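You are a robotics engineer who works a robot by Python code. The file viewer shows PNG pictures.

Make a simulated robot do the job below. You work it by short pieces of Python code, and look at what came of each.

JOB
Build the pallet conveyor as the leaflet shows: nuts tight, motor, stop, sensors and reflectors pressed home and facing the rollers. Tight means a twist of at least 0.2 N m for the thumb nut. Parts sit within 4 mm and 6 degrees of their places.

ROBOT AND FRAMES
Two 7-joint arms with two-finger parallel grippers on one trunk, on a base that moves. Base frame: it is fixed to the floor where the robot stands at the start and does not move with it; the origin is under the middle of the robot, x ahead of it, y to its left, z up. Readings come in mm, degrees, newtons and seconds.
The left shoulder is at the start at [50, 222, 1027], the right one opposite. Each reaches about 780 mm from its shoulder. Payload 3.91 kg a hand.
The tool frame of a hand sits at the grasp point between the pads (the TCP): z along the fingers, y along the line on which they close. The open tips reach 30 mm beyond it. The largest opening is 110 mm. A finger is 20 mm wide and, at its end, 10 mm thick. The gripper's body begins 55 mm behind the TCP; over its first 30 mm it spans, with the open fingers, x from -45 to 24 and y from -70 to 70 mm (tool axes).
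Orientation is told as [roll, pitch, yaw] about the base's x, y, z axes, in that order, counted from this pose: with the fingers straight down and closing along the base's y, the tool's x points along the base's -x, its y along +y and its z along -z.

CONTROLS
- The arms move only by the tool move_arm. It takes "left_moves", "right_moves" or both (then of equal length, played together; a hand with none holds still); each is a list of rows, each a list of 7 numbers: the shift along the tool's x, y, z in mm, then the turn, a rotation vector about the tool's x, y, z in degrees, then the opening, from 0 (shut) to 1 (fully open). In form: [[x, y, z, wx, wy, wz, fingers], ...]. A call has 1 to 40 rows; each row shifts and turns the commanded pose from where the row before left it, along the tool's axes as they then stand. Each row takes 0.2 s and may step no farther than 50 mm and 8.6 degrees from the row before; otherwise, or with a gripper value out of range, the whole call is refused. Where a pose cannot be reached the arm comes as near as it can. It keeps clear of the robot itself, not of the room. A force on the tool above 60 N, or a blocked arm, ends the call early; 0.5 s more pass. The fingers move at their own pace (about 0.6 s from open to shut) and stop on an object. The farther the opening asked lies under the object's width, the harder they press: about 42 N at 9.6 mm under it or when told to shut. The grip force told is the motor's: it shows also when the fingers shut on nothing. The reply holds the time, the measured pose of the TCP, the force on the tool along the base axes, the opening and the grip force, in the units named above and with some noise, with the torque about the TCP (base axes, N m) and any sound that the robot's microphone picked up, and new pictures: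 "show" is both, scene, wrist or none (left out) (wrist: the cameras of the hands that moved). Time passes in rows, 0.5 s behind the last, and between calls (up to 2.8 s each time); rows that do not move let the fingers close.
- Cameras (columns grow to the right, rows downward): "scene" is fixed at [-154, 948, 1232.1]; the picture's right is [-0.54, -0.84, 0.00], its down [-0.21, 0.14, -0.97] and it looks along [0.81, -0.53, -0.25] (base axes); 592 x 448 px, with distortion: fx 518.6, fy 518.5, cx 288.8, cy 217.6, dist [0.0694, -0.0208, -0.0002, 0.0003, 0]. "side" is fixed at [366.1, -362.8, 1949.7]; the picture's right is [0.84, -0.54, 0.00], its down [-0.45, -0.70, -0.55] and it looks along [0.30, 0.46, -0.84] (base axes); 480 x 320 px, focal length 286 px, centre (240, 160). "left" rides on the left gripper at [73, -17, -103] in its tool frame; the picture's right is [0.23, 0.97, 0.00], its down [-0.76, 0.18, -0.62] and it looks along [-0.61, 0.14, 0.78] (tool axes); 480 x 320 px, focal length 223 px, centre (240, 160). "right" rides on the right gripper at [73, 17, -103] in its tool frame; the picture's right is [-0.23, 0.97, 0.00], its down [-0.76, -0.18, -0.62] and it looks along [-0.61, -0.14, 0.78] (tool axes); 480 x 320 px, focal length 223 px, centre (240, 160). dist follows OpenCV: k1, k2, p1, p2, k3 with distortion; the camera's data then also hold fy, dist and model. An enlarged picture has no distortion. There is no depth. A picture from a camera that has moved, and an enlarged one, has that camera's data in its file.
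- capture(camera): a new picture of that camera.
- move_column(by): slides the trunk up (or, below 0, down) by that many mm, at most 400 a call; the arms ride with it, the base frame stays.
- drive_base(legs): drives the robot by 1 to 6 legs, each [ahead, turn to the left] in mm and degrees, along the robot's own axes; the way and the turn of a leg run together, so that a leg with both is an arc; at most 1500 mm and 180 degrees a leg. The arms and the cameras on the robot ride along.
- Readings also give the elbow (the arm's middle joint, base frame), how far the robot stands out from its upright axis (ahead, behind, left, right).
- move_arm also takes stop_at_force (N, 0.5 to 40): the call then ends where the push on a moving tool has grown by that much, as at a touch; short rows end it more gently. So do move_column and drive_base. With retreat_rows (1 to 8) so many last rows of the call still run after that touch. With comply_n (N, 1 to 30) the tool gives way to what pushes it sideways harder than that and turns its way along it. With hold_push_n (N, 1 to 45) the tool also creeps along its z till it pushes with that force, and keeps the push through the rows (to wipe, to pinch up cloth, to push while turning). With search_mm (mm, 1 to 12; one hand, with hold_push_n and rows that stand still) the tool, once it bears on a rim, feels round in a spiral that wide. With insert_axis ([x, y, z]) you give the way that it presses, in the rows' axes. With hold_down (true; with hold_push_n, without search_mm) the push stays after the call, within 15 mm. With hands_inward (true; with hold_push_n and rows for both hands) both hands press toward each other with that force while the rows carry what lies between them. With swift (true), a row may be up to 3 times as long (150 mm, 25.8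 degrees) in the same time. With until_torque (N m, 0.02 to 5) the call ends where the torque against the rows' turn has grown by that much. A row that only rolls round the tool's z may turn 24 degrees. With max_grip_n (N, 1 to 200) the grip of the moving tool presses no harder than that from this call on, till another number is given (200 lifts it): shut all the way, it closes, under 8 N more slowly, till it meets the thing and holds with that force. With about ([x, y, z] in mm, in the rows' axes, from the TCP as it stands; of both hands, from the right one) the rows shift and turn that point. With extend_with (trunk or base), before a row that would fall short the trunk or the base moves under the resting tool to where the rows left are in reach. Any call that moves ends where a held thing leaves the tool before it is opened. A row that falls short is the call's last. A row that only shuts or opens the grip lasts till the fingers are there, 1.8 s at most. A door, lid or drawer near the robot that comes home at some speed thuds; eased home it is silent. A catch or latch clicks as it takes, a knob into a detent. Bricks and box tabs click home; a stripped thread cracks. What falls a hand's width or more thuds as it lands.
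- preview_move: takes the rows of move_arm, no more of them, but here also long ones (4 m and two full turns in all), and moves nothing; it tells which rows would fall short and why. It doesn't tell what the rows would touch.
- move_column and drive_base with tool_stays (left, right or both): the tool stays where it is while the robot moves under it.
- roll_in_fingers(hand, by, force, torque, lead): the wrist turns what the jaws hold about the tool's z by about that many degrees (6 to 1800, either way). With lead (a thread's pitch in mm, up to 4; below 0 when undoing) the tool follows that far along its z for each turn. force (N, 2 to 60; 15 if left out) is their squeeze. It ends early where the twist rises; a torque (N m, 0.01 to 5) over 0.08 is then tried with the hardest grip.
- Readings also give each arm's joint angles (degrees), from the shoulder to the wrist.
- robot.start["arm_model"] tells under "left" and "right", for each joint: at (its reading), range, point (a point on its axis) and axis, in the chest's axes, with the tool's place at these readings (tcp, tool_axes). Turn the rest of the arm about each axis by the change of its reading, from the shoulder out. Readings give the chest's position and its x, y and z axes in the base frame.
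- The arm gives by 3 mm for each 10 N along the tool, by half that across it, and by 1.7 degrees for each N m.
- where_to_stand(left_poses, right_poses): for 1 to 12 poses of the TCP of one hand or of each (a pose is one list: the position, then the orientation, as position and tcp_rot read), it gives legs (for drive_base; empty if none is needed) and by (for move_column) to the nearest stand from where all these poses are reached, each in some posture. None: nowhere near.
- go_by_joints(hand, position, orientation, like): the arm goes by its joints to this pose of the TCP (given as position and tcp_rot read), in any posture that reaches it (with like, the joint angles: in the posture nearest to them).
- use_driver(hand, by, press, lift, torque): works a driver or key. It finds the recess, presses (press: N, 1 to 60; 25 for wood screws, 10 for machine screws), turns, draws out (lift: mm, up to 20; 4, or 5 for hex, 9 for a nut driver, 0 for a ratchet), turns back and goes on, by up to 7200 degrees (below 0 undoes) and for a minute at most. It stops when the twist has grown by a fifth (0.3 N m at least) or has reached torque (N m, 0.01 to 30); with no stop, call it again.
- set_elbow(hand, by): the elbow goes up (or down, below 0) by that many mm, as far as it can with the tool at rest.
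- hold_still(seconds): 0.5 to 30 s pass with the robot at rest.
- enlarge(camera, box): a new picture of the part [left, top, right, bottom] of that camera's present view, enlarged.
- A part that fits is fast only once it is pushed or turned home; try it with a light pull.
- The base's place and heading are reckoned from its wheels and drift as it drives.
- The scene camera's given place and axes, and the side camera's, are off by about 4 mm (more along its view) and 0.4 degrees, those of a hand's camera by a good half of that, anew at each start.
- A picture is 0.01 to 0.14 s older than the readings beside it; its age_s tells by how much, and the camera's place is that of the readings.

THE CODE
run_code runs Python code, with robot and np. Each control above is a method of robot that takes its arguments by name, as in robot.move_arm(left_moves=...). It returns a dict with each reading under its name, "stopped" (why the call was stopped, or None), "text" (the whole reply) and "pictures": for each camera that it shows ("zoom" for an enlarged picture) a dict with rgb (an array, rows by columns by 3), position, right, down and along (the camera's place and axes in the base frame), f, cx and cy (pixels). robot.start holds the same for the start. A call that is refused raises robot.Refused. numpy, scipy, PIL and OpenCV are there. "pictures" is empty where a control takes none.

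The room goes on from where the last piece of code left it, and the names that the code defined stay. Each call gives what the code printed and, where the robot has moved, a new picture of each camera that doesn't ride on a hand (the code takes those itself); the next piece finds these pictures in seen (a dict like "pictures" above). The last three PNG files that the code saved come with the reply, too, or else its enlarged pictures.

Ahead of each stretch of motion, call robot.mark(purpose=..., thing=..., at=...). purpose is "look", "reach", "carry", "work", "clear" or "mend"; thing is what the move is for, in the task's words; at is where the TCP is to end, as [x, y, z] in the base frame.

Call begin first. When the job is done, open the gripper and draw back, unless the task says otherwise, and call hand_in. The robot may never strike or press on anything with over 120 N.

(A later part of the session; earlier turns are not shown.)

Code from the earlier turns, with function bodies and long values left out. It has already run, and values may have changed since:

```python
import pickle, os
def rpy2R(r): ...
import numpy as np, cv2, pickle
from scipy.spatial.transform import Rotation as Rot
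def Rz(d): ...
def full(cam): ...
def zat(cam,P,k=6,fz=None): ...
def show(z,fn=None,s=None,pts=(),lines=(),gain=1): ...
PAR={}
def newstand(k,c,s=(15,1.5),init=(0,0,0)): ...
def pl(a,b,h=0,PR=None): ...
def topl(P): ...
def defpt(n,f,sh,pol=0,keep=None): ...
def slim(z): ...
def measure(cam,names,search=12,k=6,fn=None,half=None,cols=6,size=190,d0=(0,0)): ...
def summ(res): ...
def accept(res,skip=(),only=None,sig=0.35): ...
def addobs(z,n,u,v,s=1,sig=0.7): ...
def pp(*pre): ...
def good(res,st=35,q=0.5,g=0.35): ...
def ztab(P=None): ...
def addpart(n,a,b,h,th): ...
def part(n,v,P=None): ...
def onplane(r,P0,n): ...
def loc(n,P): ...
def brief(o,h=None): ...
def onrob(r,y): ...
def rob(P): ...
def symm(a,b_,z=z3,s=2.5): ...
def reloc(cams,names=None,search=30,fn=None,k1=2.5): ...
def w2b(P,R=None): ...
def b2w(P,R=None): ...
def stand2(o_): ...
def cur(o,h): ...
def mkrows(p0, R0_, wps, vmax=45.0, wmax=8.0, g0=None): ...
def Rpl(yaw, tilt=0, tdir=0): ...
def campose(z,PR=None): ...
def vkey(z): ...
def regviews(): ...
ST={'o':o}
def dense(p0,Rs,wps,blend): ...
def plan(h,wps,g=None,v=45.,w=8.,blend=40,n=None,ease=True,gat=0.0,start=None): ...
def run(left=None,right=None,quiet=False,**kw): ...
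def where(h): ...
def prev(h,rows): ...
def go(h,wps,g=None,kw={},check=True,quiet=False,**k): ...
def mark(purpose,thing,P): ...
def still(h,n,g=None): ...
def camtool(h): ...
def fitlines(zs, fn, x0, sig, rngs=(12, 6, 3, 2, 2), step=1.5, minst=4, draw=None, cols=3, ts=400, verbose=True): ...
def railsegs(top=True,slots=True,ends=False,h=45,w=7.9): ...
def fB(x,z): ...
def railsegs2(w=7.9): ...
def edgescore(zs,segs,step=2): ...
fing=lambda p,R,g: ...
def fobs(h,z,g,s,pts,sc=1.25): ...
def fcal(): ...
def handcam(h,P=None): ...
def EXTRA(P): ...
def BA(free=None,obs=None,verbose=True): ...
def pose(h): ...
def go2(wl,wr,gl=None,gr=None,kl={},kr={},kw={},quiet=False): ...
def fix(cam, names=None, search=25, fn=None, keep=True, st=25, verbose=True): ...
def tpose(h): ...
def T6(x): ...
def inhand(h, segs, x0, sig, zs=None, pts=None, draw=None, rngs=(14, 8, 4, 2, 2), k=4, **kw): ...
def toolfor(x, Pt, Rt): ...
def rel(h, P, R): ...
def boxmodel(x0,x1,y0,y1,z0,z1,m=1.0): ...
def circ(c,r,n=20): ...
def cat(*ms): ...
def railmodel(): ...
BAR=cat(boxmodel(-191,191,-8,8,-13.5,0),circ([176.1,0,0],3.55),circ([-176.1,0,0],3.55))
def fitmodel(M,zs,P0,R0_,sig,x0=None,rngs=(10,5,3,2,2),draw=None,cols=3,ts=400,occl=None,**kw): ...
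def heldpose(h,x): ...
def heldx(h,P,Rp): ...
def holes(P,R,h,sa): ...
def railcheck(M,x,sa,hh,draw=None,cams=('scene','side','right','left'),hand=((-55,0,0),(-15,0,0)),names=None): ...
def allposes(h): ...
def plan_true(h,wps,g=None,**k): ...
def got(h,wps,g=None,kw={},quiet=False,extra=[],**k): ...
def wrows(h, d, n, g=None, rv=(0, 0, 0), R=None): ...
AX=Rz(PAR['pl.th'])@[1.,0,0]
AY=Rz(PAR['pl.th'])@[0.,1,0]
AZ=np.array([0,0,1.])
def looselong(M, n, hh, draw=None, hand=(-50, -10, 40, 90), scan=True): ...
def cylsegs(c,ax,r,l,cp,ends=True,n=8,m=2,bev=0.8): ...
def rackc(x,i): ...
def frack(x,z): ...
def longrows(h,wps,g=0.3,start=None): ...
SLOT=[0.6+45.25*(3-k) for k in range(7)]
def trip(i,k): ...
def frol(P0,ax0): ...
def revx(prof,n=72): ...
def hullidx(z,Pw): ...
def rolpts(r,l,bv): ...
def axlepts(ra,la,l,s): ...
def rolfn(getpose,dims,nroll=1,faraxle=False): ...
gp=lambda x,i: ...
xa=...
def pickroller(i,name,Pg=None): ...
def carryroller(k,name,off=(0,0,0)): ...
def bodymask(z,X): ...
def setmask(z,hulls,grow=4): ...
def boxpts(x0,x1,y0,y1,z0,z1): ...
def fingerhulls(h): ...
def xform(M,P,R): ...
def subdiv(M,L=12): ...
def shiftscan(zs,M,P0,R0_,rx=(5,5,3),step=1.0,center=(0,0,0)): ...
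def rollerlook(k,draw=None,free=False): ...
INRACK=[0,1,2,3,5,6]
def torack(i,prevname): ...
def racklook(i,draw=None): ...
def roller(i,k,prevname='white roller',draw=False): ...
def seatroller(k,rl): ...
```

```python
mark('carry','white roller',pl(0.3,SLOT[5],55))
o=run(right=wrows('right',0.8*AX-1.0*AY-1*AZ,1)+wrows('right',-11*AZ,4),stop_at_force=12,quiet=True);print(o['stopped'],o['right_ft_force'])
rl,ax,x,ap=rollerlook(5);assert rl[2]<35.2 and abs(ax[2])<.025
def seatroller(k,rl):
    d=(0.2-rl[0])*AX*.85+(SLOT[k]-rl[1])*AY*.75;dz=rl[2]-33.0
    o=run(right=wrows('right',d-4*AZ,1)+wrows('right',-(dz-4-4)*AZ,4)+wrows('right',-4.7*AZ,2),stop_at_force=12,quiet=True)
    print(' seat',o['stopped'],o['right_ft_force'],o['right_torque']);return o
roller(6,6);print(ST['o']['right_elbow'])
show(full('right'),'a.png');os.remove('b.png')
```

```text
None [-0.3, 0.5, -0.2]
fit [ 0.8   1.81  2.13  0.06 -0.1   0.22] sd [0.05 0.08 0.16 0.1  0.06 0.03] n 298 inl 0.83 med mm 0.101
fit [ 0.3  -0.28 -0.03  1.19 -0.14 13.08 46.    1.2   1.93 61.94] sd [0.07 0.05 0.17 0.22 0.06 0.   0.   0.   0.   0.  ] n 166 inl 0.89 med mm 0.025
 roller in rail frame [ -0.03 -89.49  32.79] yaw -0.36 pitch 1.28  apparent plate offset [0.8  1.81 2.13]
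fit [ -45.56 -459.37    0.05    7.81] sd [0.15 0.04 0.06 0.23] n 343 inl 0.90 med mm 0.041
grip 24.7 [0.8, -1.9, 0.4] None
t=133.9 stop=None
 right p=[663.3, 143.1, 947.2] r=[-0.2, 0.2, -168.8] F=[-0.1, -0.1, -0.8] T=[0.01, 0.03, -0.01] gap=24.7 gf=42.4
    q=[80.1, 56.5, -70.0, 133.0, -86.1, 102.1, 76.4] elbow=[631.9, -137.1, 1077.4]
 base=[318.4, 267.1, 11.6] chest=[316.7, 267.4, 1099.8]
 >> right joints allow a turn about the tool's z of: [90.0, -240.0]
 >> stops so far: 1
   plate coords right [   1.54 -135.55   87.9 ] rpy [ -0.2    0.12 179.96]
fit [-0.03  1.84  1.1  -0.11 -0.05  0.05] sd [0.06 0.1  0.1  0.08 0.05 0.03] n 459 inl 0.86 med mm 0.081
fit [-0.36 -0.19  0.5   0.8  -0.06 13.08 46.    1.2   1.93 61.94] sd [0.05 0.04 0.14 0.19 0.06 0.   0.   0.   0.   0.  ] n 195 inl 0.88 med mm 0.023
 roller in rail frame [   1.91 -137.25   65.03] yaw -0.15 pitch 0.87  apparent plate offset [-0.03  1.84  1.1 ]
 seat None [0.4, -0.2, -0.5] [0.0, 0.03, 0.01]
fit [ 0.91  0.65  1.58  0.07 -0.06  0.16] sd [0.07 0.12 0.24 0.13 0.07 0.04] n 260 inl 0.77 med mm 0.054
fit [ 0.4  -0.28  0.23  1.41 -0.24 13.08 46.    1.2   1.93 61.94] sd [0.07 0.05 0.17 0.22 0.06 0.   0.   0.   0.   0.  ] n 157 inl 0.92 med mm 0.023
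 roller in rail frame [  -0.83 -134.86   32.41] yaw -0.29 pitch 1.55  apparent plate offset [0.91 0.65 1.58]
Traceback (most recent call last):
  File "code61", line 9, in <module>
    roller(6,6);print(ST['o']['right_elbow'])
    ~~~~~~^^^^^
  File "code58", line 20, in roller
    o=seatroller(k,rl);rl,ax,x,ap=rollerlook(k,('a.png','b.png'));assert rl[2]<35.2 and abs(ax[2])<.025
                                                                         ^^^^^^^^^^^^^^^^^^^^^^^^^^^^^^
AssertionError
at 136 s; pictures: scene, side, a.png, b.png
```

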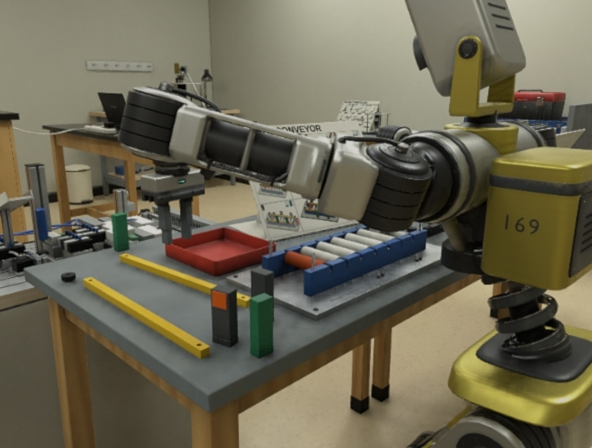

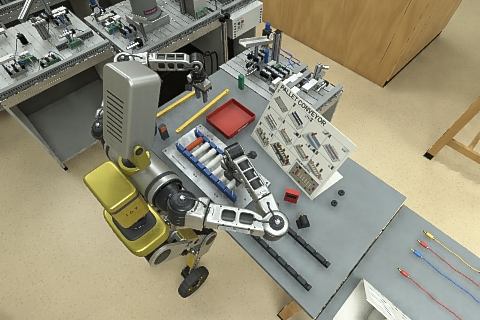

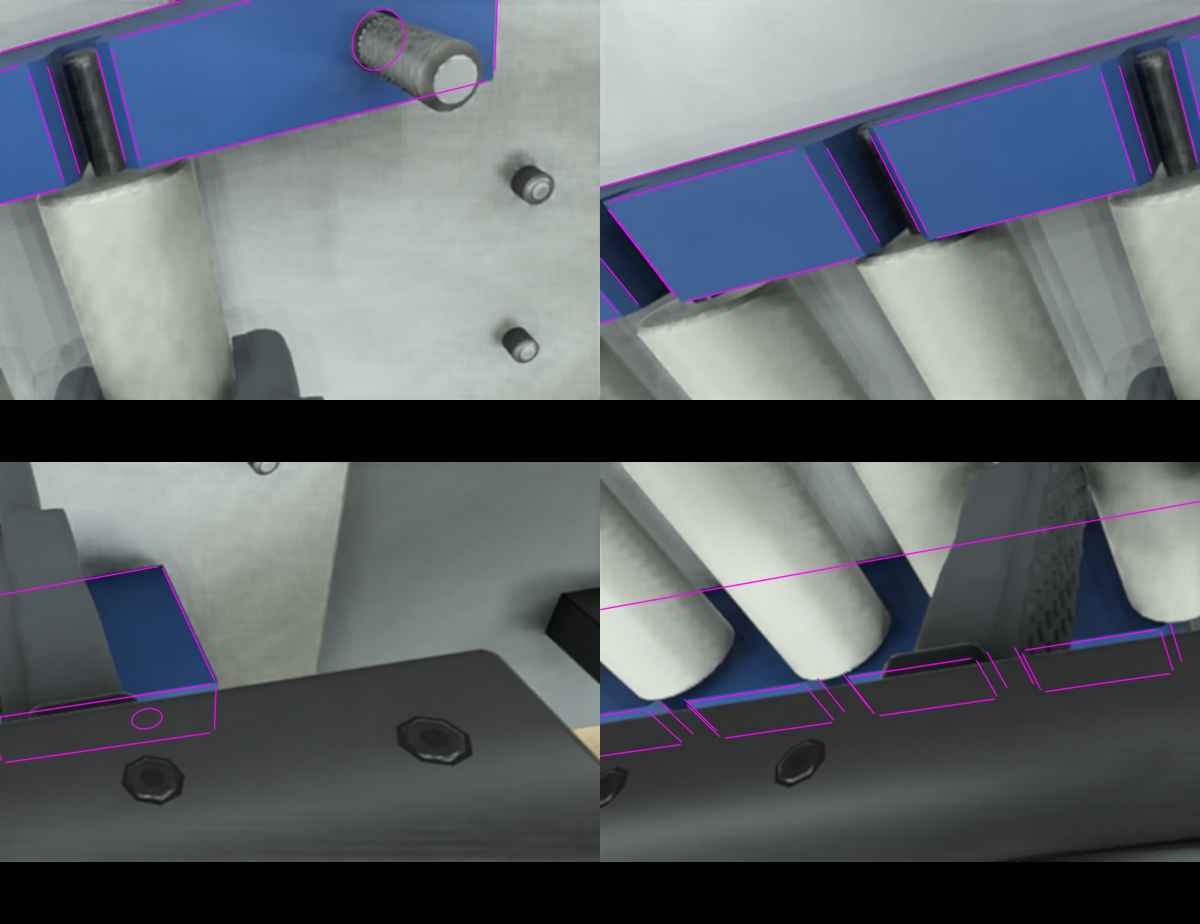

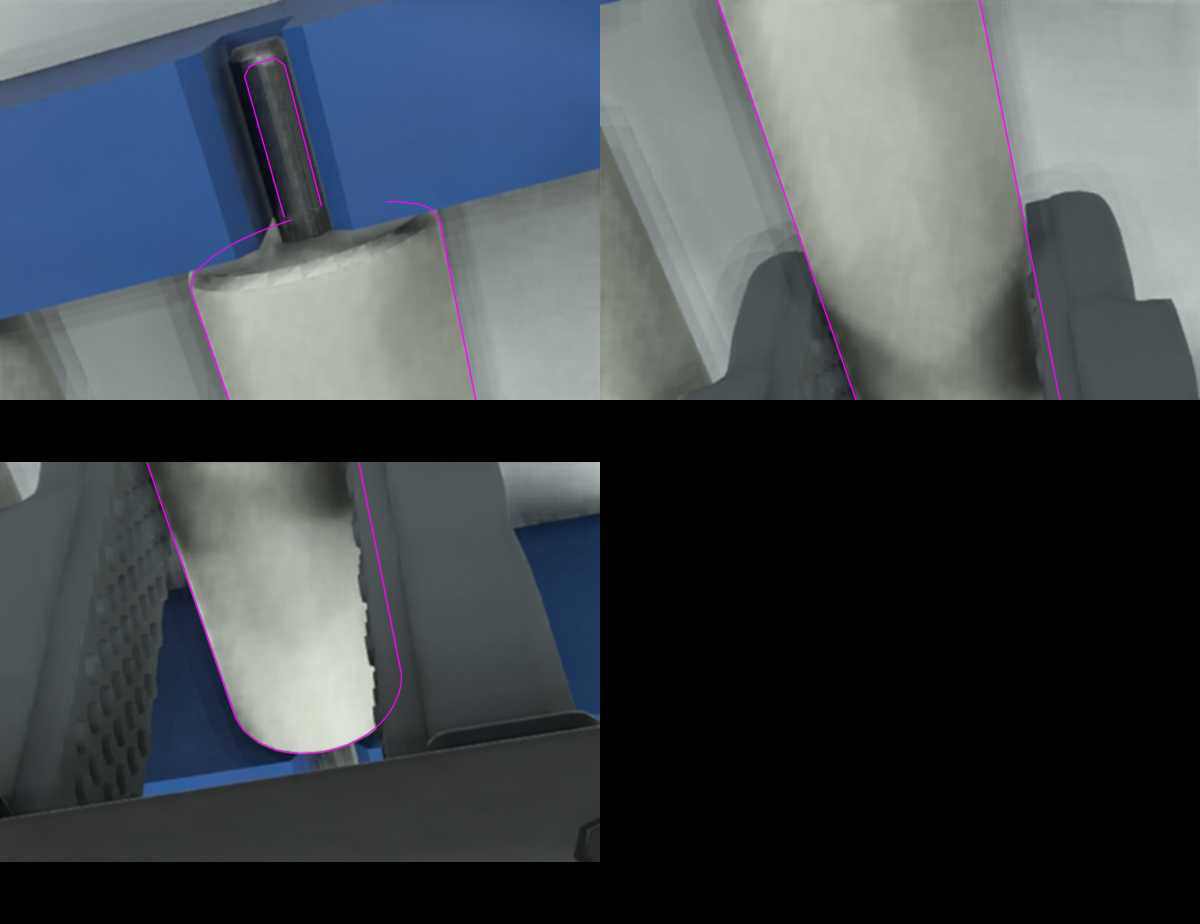

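```python
p,R=pose('right')
mark('clear','white roller',p+[0,0,70]);run(right=still('right',1,0.32),quiet=True)
o=go('right',[(p+[0,0,80],None),(pl(35,-305,160),Rpl(180))],v=[35,45],blend=28)
def barlook(n,draw=None):
    P0=part(n,[0,0,13.5]);R0_=Rz(PAR[n+'.th']);zs=[setmask(zat('left',P0+R0_@[x,0,0],4),fingerhulls('left')) for x in(-50,10,80)]
    g=shiftscan(zs,BAR,P0,R0_,rx=(0,7,0),step=.5)
    return fitmodel(BAR,zs,P0,R0_,[.1,5,1.5,.2,.2,1],x0=np.r_[g,0,0,0],rngs=(5,3,2,2),draw=draw,cols=2,ts=600)
Pa,Ra=barlook('barB','a.png');print(topl(Pa),topl(part('barB',[0,0,13.5])));allposes('left')
show(full('left'),'b.png');show(full('right'),'c.png')
```

```text
t=138.4 stop=None
 right p=[730.1, -15.8, 1020.4] r=[-0.3, 0.2, -168.8] F=[-0.2, 0.5, -0.7] T=[0.0, 0.03, 0.0] gap=35.8 gf=0.0
    q=[86.5, 79.0, -63.6, 115.2, -80.2, 110.8, 38.3] elbow=[542.9, -207.3, 1104.0]
 base=[318.4, 267.1, 11.6] chest=[316.6, 267.3, 1099.8]
 >> right joints allow a turn about the tool's z of: [130.0, -210.0]
 >> stops so far: 1
   plate coords right [  34.5  -305.65  160.03] rpy [  -0.28    0.03 -179.89]
fit [ 0.   -1.76  1.07  0.19  0.03  0.08] sd [0.1  0.05 0.52 0.15 0.19 0.03] n 502 inl 0.80 med mm 0.028
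[191.323 294.265   2.675] [191.151 296.013   1.609]
tcp  [190.52 293.63 101.49] [-0.3   0.1   5.29]
cam  [190.06 294.65 100.7 ] [-0.21  0.1   5.47]
true [190.06 294.65 100.7 ] [-0.21  0.1   5.47]
at 138 s; pictures: scene, side, a.png, b.png, c.png
```

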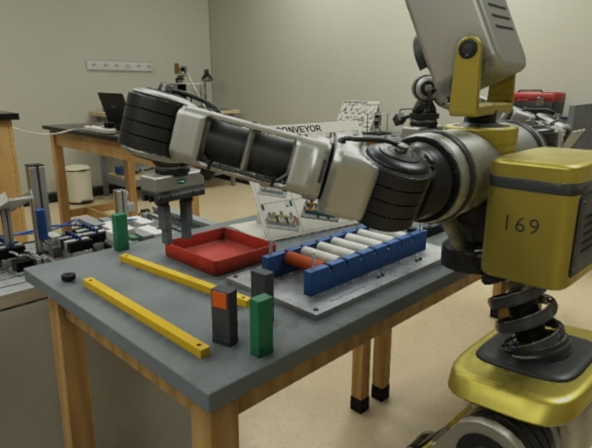

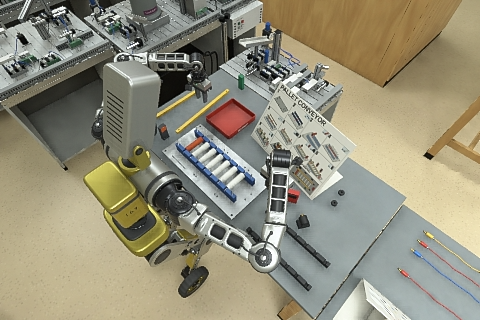

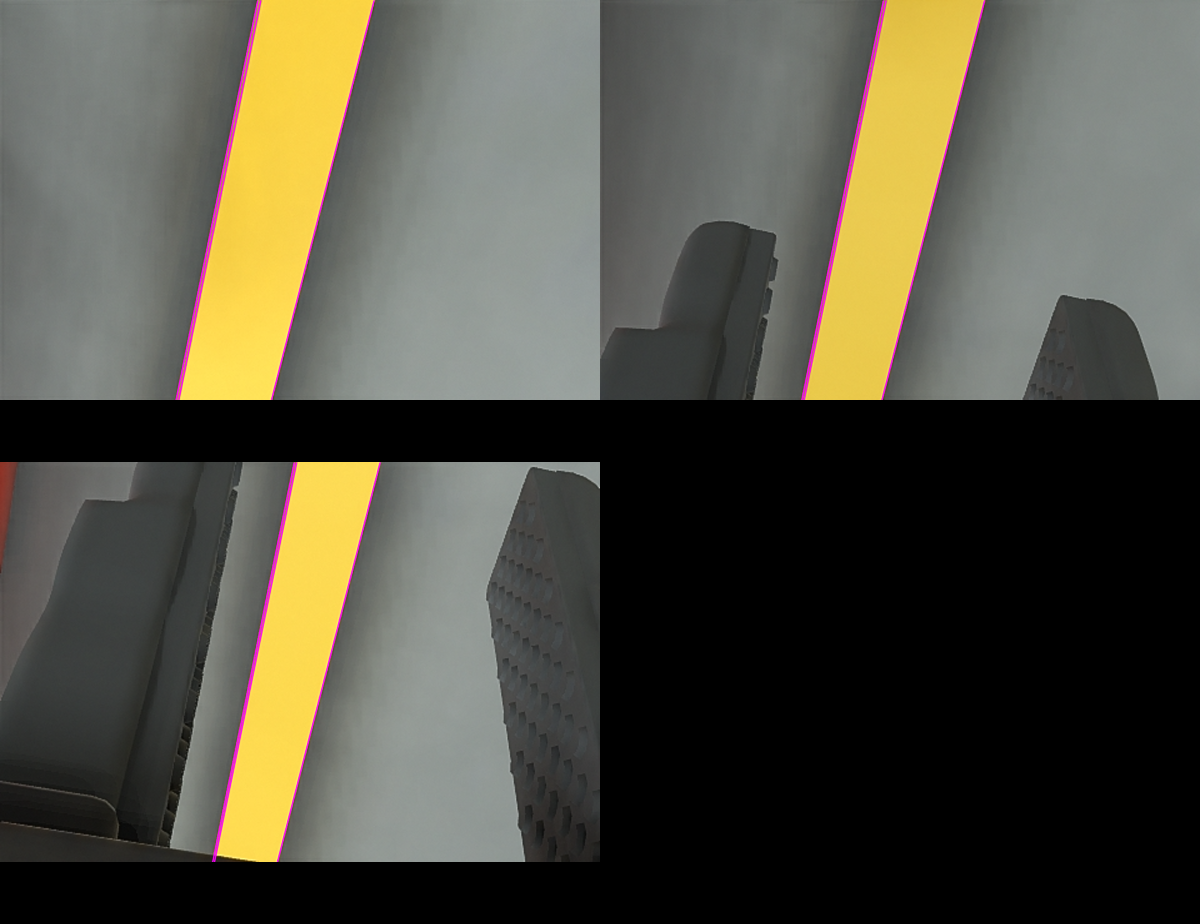

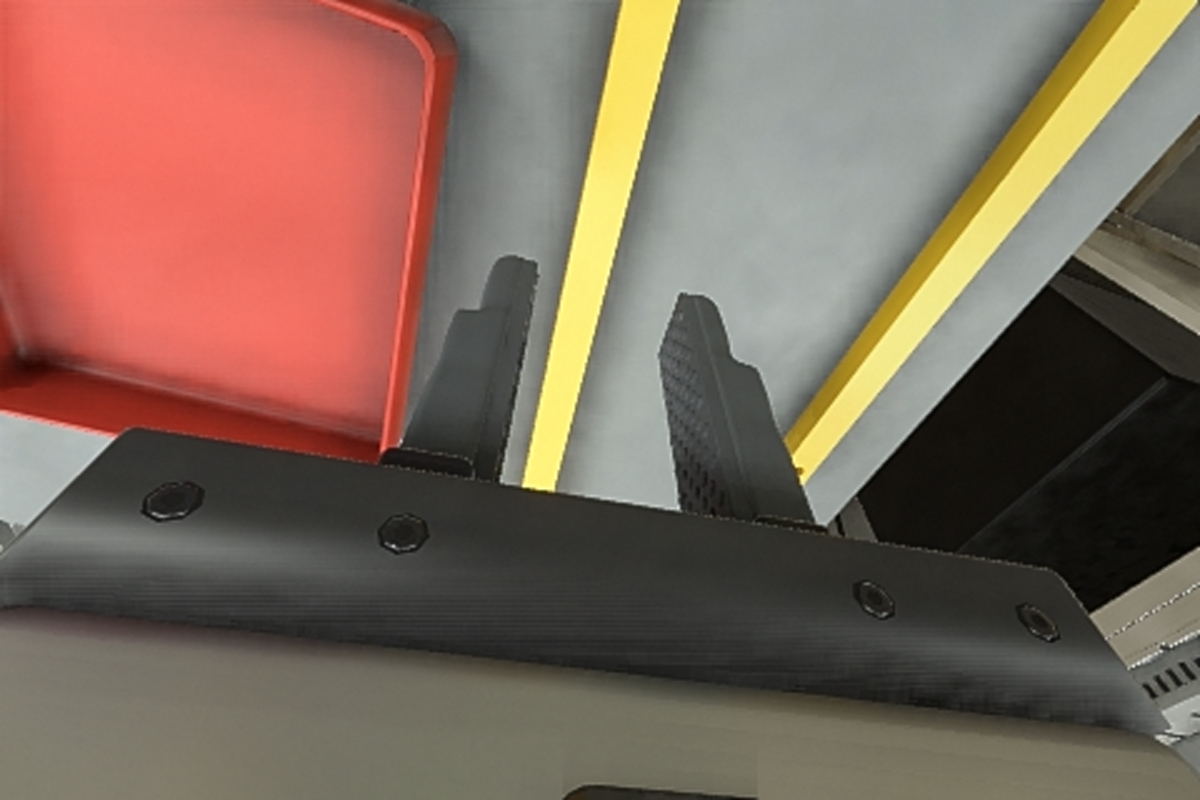

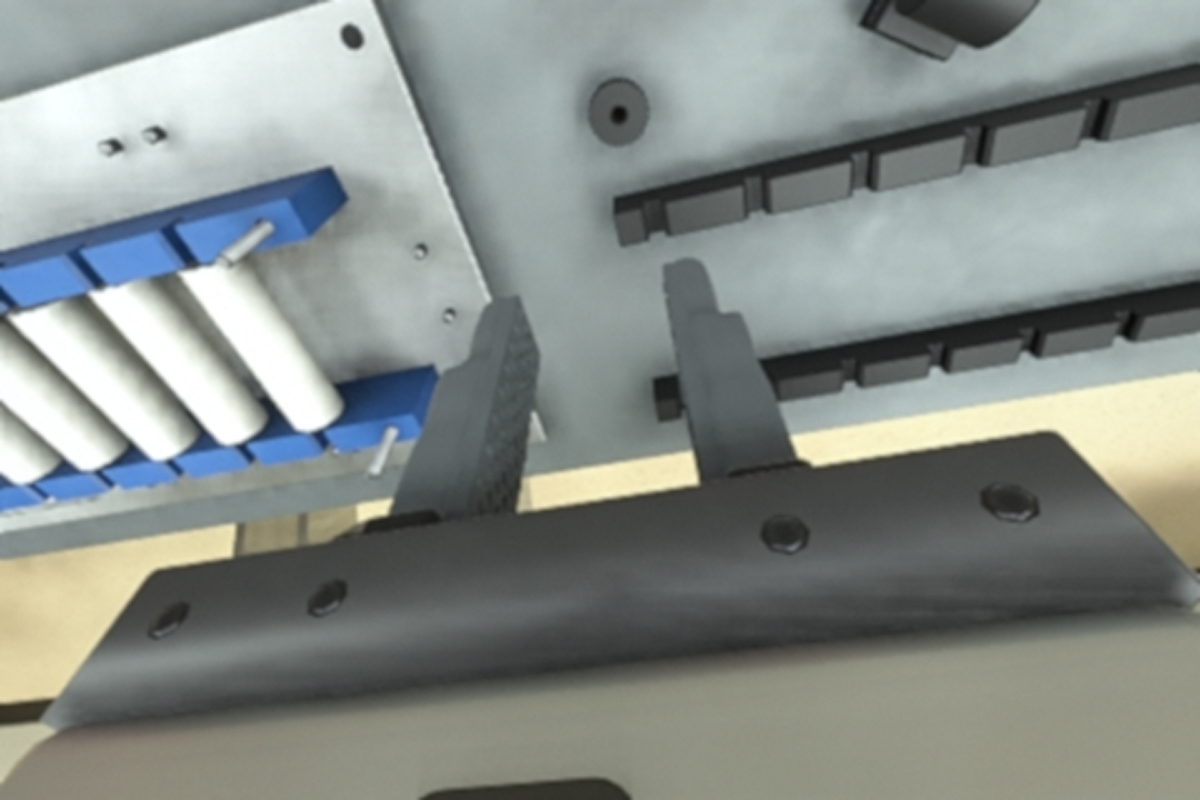

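```python
def pickbar(Pa,Ra):
    yaw=np.degrees(np.arctan2(Ra[1,0],Ra[0,0]));Pg=Pa+[0,0,19.5]
    mark('reach','yellow bar',Pg)
    p,R=pose('left')
    rows=plan('left',[(Pg+[0,0,15],rpy2R([0,0,yaw])),(Pg,None)],v=[30,10],blend=0)
    o=run(left=rows+still('left',1,0.0));assert 14<o['left_finger_gap']<17
def carrybar(sa):
    p,R=pose('left');Pt=pl(sa*PAR['g.sa'],0,120);mark('carry','yellow bar',pl(sa*55.3,0,78))
    return go('left',[(np.r_[p[:2],pl(0,0,140)[2]],None),(Pt+[0,0,16]+20*AX+40*AY,Rpl(90)),(Pt,None)],v=[35,42,14],w=7.5,blend=[25,20])
def barcheck(x,sa,draw=None,first=False):
    fix('left',search=8,verbose=False);fix('right',search=20 if first else 0,keep=first,verbose=False)
    P,R=heldpose('left',x)
    ze=[zat('scene',P+R@[175,0,-7]),zat('side',P+R@[165,0,-7]),zat('side',P+R@[-130,0,-7]),setmask(zat('right',P+R@[-178,0,-7],4),fingerhulls('right'))]
    zs=ze+[setmask(zat('left',P+R@np.array(q,float),4),fingerhulls('left')) for q in((-50,0,0),(-10,0,0))]
    g=shiftscan(ze,BAR,P,R,rx=(6,2,3),step=.5) if first else np.zeros(3)
    P,R=fitmodel(BAR,zs,P,R,[4,2,2,1,1,1],x0=np.r_[g[0],0,g[2],0,0,0],draw=draw,cols=3,ts=400,rngs=(10,5,3,2,2));holes(P,R,13.5,sa);x=heldx('left',P,R);print('  in hand',x);return x,P,R
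pickbar(Pa,Ra);o=carrybar(1)
xb,P,R=barcheck([0,0,19.5,0,0,0],1,'a.png',True);allposes('left')
```

```text
t=140.2 stop=None
 left p=[768.3, 601.0, 883.5] r=[-0.2, 0.2, 16.4] F=[-0.2, 0.3, -0.2] T=[-0.02, -0.02, -0.02] gap=15.3 gf=42.8
    q=[101.3, 41.2, -112.3, 84.4, -79.5, 76.2, -134.8] elbow=[510.1, 719.0, 1136.6]
 base=[318.5, 267.1, 11.6] chest=[316.7, 267.3, 1099.8]
 >> left joints allow a turn about the tool's z of: [30.0, -310.0]
 >> stops so far: 1
   plate coords left [191.47 293.84  22.31] rpy [-0.27  0.08  5.36]
t=144.5 stop=None
 left p=[692.5, 285.9, 980.3] r=[0.0, -0.2, 101.2] F=[0.3, -0.2, -1.3] T=[-0.03, 0.03, -0.01] gap=15.3 gf=41.4
    q=[120.3, 2.0, -109.5, 92.7, -59.2, 73.1, -9.8] elbow=[574.8, 538.3, 1245.1]
 base=[318.5, 267.1, 11.6] chest=[316.8, 267.3, 1100.3]
 >> left joints allow a turn about the tool's z of: [170.0, -220.0]
 >> stops so far: 1
   plate coords left [ 58.22  -1.66 118.22] rpy [-0.12 -0.29 90.09]
fit [-0.01 -0.03 -0.   -0.32 -0.19  0.16] sd [0.09 0.03 0.04 0.13 0.02 0.01] n 1541 inl 0.90 med mm 0.107
  hole bottom at [ 56.66 175.01  86.17] offset from stud [ 1.32 -1.08]
  hole bottom at [  58.31 -177.17   83.27] offset from stud [ 2.97 -1.07]
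  tilt [-0.41 -0.47 90.27]
  in hand [ 0.007 -0.029 19.503  0.323 -0.19  -0.164]
tcp  [ 57.11  -1.8  119.79] [-0.   -0.2  90.09]
cam  [ 58.22  -1.66 118.22] [-0.12 -0.29 90.09]
true [ 57.33  -1.28 117.72] [-0.09 -0.28 90.1 ]
at 145 s; pictures: scene, side, a.png
```

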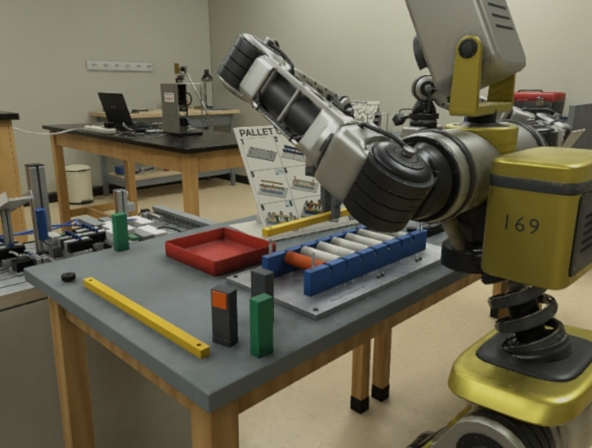

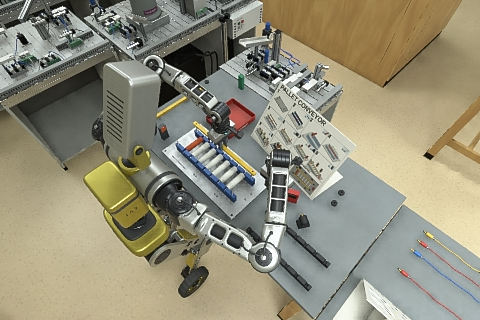

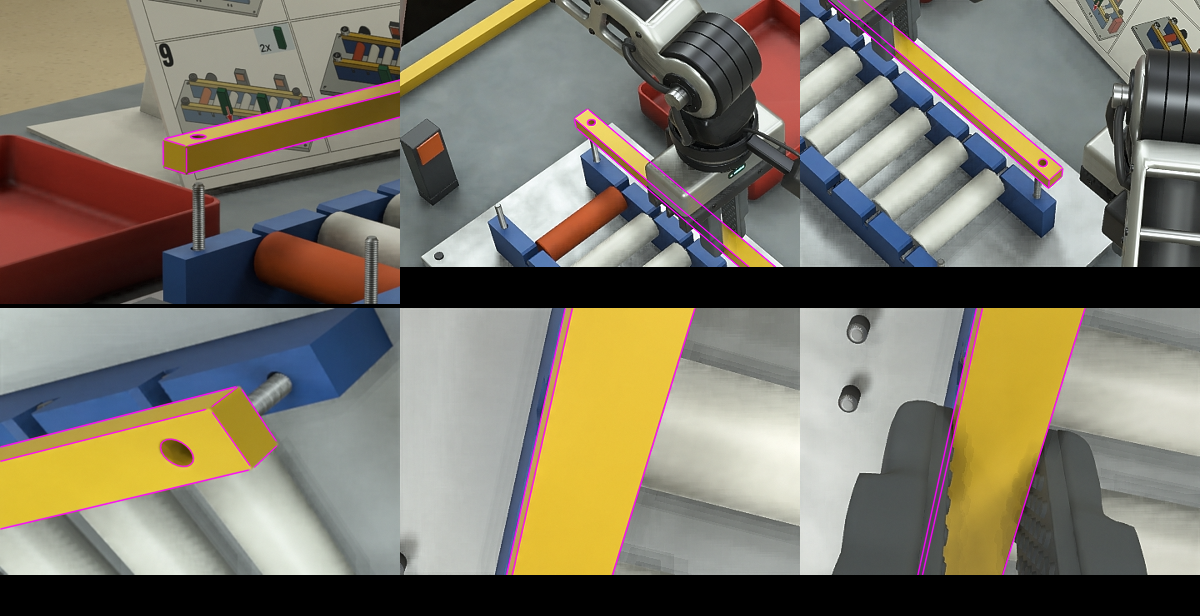

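```python
def barnudge(P,R,sa,hb=80.5,gain=.85):
    c=topl(P+R@[0,0,-13.5]);e=Rot.from_matrix(Rz(PAR['pl.th']+90)@R.T).as_rotvec(degrees=True);e=e-(e@AY)*AY*.5
    d=(sa*PAR['g.sa']+0.15-c[0])*AX*gain+(0.2-c[1])*AY*gain+(hb-c[2])*AZ
    p,Rt=tpose('left');d=d-np.cross(np.radians(e*.8),P+R@[0,0,-13.5]-p)
    print('  nudge',np.round(Rz(-PAR['pl.th'])@d,2),np.round(Rz(-PAR['pl.th'])@e,2))
    return run(left=wrows('left',d,2,rv=e*.85),quiet=True)
o=barnudge(P,R,1,81);xb,P,R=barcheck(xb,1,'a.png')
```

```text
nudge [-1.6   1.31 -3.72] [-0.47  0.21 -0.27]
fit [-0.3  -0.02  0.51 -0.12  0.07 -0.01] sd [0.09 0.03 0.05 0.14 0.02 0.01] n 1517 inl 0.91 med mm 0.104
  hole bottom at [ 55.33 175.88  81.53] offset from stud [-0.01 -0.22]
  hole bottom at [  56.34 -176.32   81.53] offset from stud [ 0.99 -0.23]
  tilt [-0.07 -0.   90.16]
  in hand [ 0.311 -0.052 18.998  0.439 -0.121 -0.149]
at 145 s; pictures: scene, side, a.png
```

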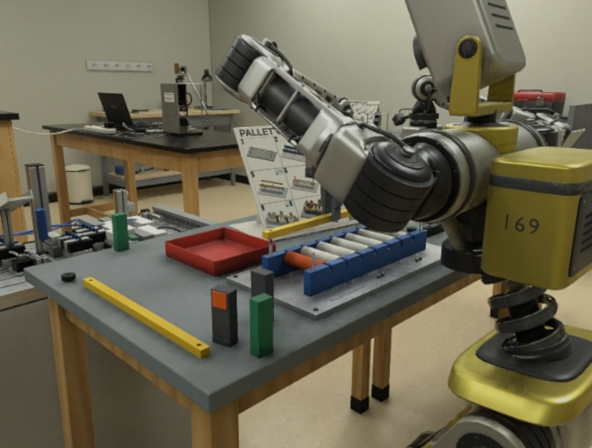

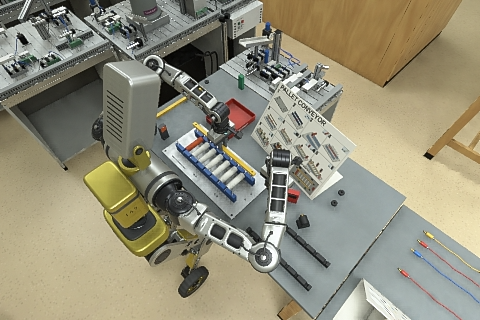

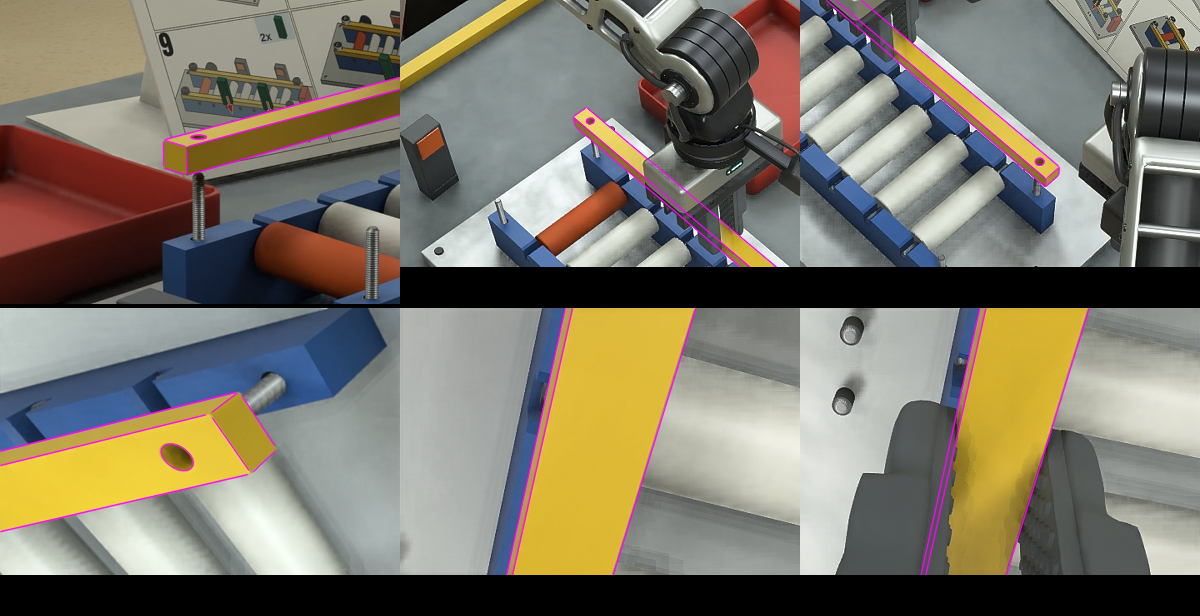

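```python
def lowerbar(xb,P,sa,d=np.zeros(3)):
    hb=topl(P)[2]-13.5
    o=run(left=wrows('left',d-2*AZ,1)+wrows('left',-(hb-69-2)*AZ,4),stop_at_force=6,quiet=True);print(o['stopped'],o['left_ft_force'],o['left_torque'])
    x2,P,R=barcheck(xb,sa,'a.png')
    assert o['stopped'] is None and abs(x2[4]-xb[4])<0.6 and topl(P)[2]-13.5<72
    hb=topl(P)[2]-13.5
    o=run(left=wrows('left',-(hb-45-5)*AZ,4)+wrows('left',-6*AZ,3),stop_at_force=7,quiet=True);print(o['stopped'],o['left_ft_force'],o['left_torque'])
    return barcheck(xb,sa,'a.png')
x2,P,R=lowerbar(xb,P,1,-0.3*AX)
```

```text
None [-0.3, -0.1, -0.5] [-0.01, 0.03, 0.0]
fit [ 0.23  0.01 -0.66  0.02 -0.13 -0.14] sd [0.09 0.03 0.04 0.15 0.02 0.01] n 1549 inl 0.90 med mm 0.135
  hole bottom at [ 54.82 175.94  69.36] offset from stud [-0.52 -0.15]
  hole bottom at [  55.42 -176.26   68.67] offset from stud [ 0.07 -0.16]
  tilt [-0.03 -0.11 90.1 ]
  in hand [ 0.084 -0.043 19.66   0.416 -0.251 -0.012]
None [-0.4, 0.1, 4.9] [0.05, -0.04, -0.01]
fit [ 0.25  0.05 -0.57  0.09 -0.18  0.01] sd [0.09 0.03 0.05 0.14 0.02 0.01] n 1551 inl 0.92 med mm 0.120
  hole bottom at [ 54.53 175.82  45.85] offset from stud [-0.82 -0.28]
  hole bottom at [  55.76 -176.38   45.12] offset from stud [ 0.41 -0.28]
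  tilt [-0.12 -0.12 90.2 ]
  in hand [ 0.062 -0.01  19.567  0.344 -0.302 -0.156]
at 148 s; pictures: scene, side, a.png
```

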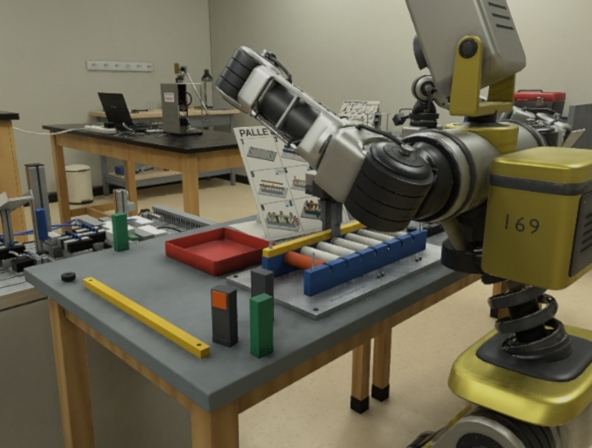

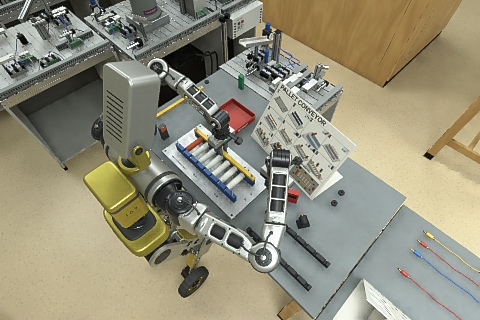

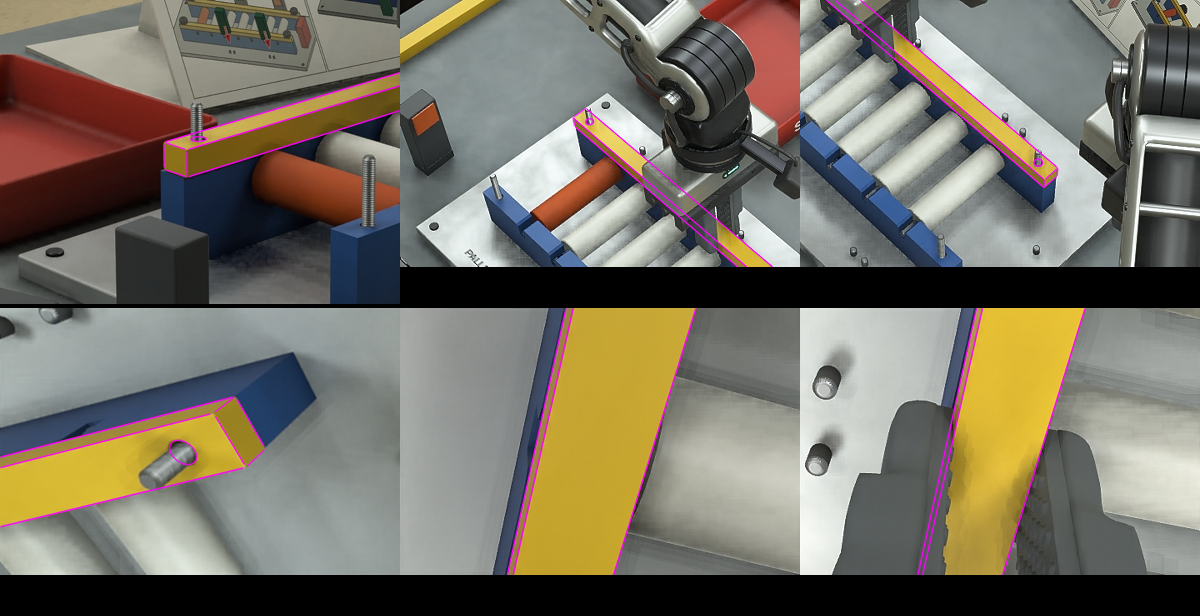

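```python
p,R=pose('left')
mark('clear','yellow bar',p+[0,0,55]);run(left=still('left',1,0.32),quiet=True)
Pg=part('barA',[0,0,33]);mark('reach','yellow bar',Pg)
o=go('left',[(p+[0,0,60],None),(np.r_[Pg[:2],p[2]+55]-15*AY,rpy2R([0,0,PAR['barA.th']])),(Pg+[0,0,50],None)],v=[35,45,28],blend=[28,30])
Pa,Ra=barlook('barA','b.png');print(topl(Pa),topl(part('barA',[0,0,13.5])));assert np.linalg.norm(Pa-part('barA',[0,0,13.5]))<6
pickbar(Pa,Ra);o=carrybar(-1)
xb,P,R=barcheck([0,0,19.5,0,0,0],-1,'a.png',True);allposes('left')
```

```text
t=152.9 stop=None
 left p=[658.4, 722.0, 931.2] r=[0.0, -0.1, 10.9] F=[-0.8, 0.2, -0.1] T=[-0.03, -0.01, 0.03] gap=35.1 gf=0.1
    q=[112.3, 69.9, -113.8, 100.1, -83.1, 85.9, -152.2] elbow=[376.4, 784.0, 1139.2]
 base=[318.4, 267.1, 11.6] chest=[316.7, 267.4, 1100.3]
 >> left joints allow a turn about the tool's z of: [20.0, -320.0]
 >> stops so far: 1
   plate coords left [106.17 432.73  68.94] rpy [-0.07 -0.06 -0.09]
fit [ 0.   -2.77  2.85  0.49  0.02  0.07] sd [0.1  0.05 0.44 0.15 0.18 0.03] n 394 inl 0.89 med mm 0.049
[106.851 428.502   4.46 ] [106.863 431.27    1.609]
t=154.3 stop=None
 left p=[658.3, 716.7, 885.3] r=[0.0, -0.2, 10.9] F=[0.0, 0.1, 0.2] T=[-0.04, -0.02, 0.04] gap=15.0 gf=41.6
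    q=[106.7, 69.3, -115.2, 100.6, -86.0, 79.5, -150.9] elbow=[383.6, 785.3, 1124.0]
 base=[318.4, 267.1, 11.6] chest=[316.6, 267.4, 1100.3]
 >> left joints allow a turn about the tool's z of: [20.0, -320.0]
 >> stops so far: 1
   plate coords left [107.12 428.27  24.5 ] rpy [ 0.05 -0.08 -0.09]
t=158.7 stop=None
 left p=[580.5, 265.0, 981.6] r=[0.1, 0.1, 100.9] F=[0.1, -0.4, -1.4] T=[-0.01, 0.04, -0.03] gap=15.0 gf=41.8
    q=[126.6, 1.9, -103.3, 113.5, -58.6, 67.0, 10.1] elbow=[556.5, 533.8, 1274.7]
 base=[318.4, 267.1, 11.6] chest=[316.7, 267.3, 1100.1]
 >> left joints allow a turn about the tool's z of: [190.0, -160.0]
 >> stops so far: 1
   plate coords left [-57.17  -2.21 119.66] rpy [-0.08  0.16 89.84]
fit [ 0.5   0.11 -3.29 -0.24  0.03 -0.14] sd [0.11 0.03 0.04 0.19 0.01 0.02] n 1404 inl 0.90 med mm 0.145
  hole bottom at [-56.68 175.46  83.6 ] offset from stud [-1.34 -0.63]
  hole bottom at [ -58.5  -176.73   84.46] offset from stud [-3.15 -0.64]
  tilt [-0.3   0.14 89.71]
  in hand [-0.503  0.105 22.785  0.243  0.033  0.136]
tcp  [-56.82  -0.73 121.09] [ 0.1   0.1  89.79]
cam  [-57.17  -2.21 119.66] [-0.08  0.16 89.84]
true [-57.58  -1.06 120.32] [-0.06  0.11 89.84]
at 159 s; pictures: scene, side, b.png, a.png
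```

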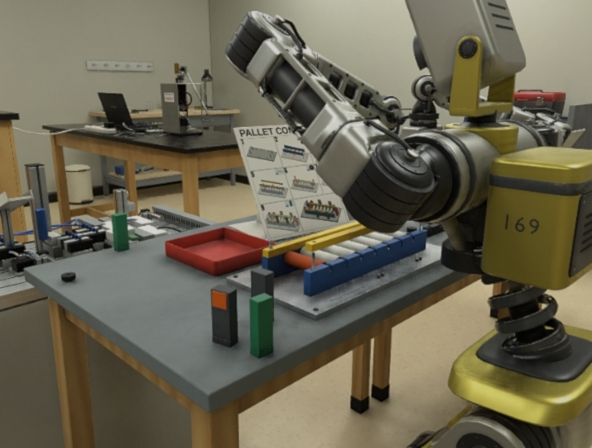

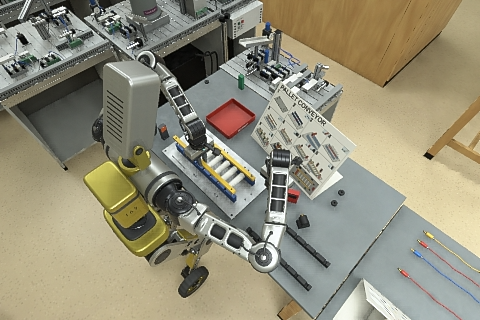

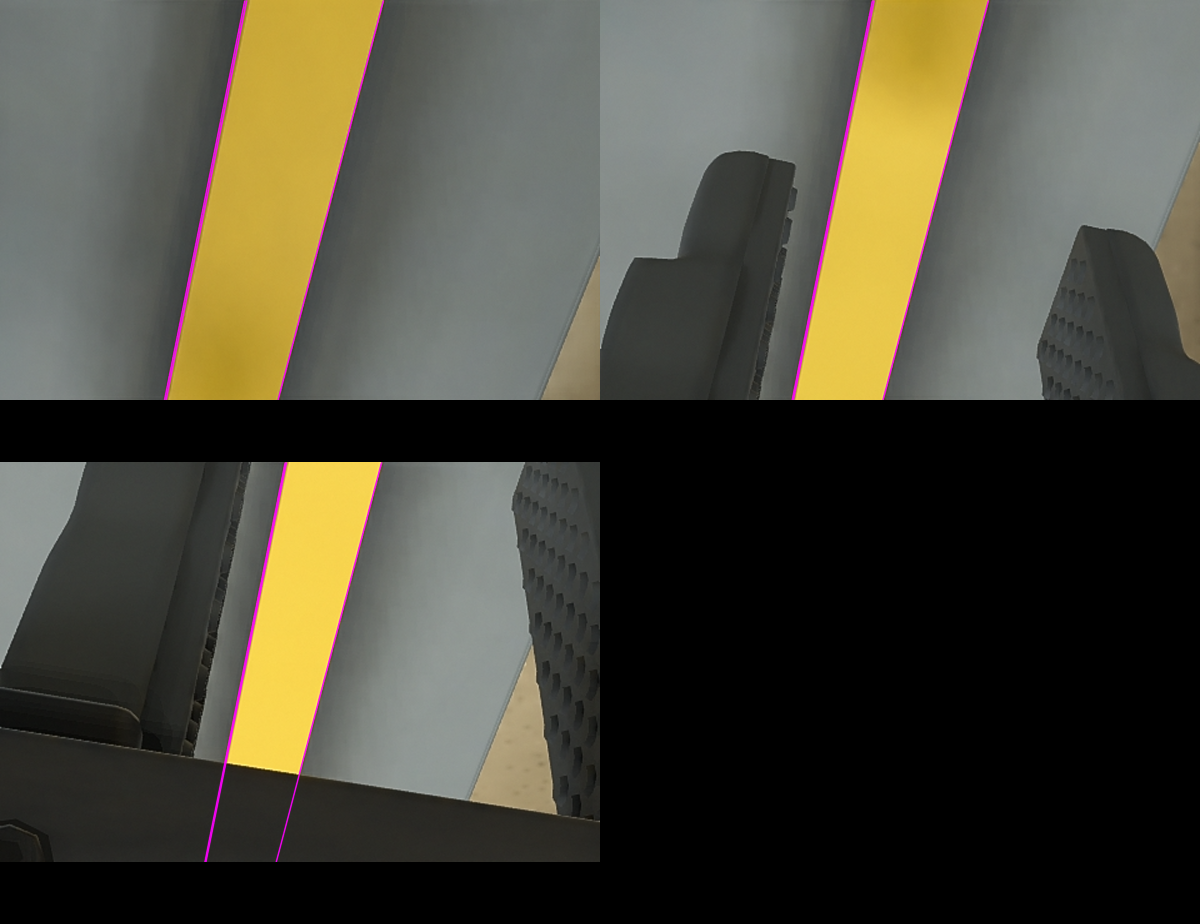

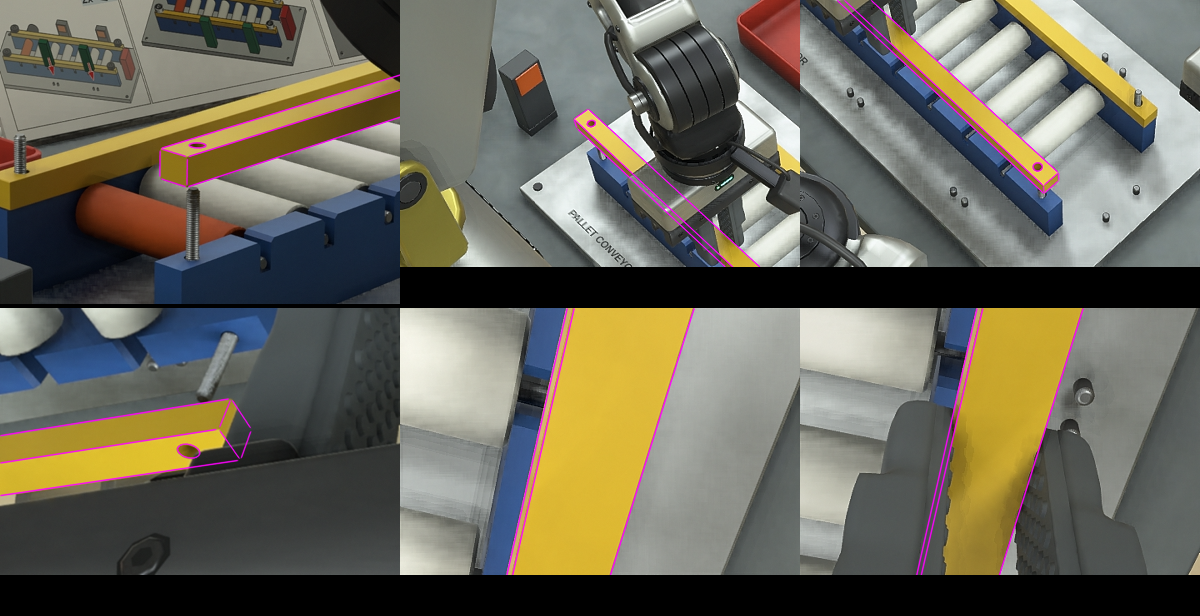

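```python
o=barnudge(P,R,-1,81);xb,P,R=barcheck(xb,-1,'a.png')
```

```text
nudge [ 2.11  0.64 -3.03] [0.14 0.15 0.29]
fit [ 0.37  0.37 -0.3   0.32 -0.01  0.03] sd [0.11 0.04 0.04 0.21 0.02 0.02] n 1421 inl 0.90 med mm 0.123
  hole bottom at [-55.71 176.27  80.38] offset from stud [-0.37  0.18]
  hole bottom at [ -57.4  -175.92   81.37] offset from stud [-2.05  0.17]
  tilt [ 0.11  0.16 89.73]
  in hand [-0.875  0.477 23.091 -0.075  0.022  0.101]
at 159 s; pictures: scene, side, a.png
```

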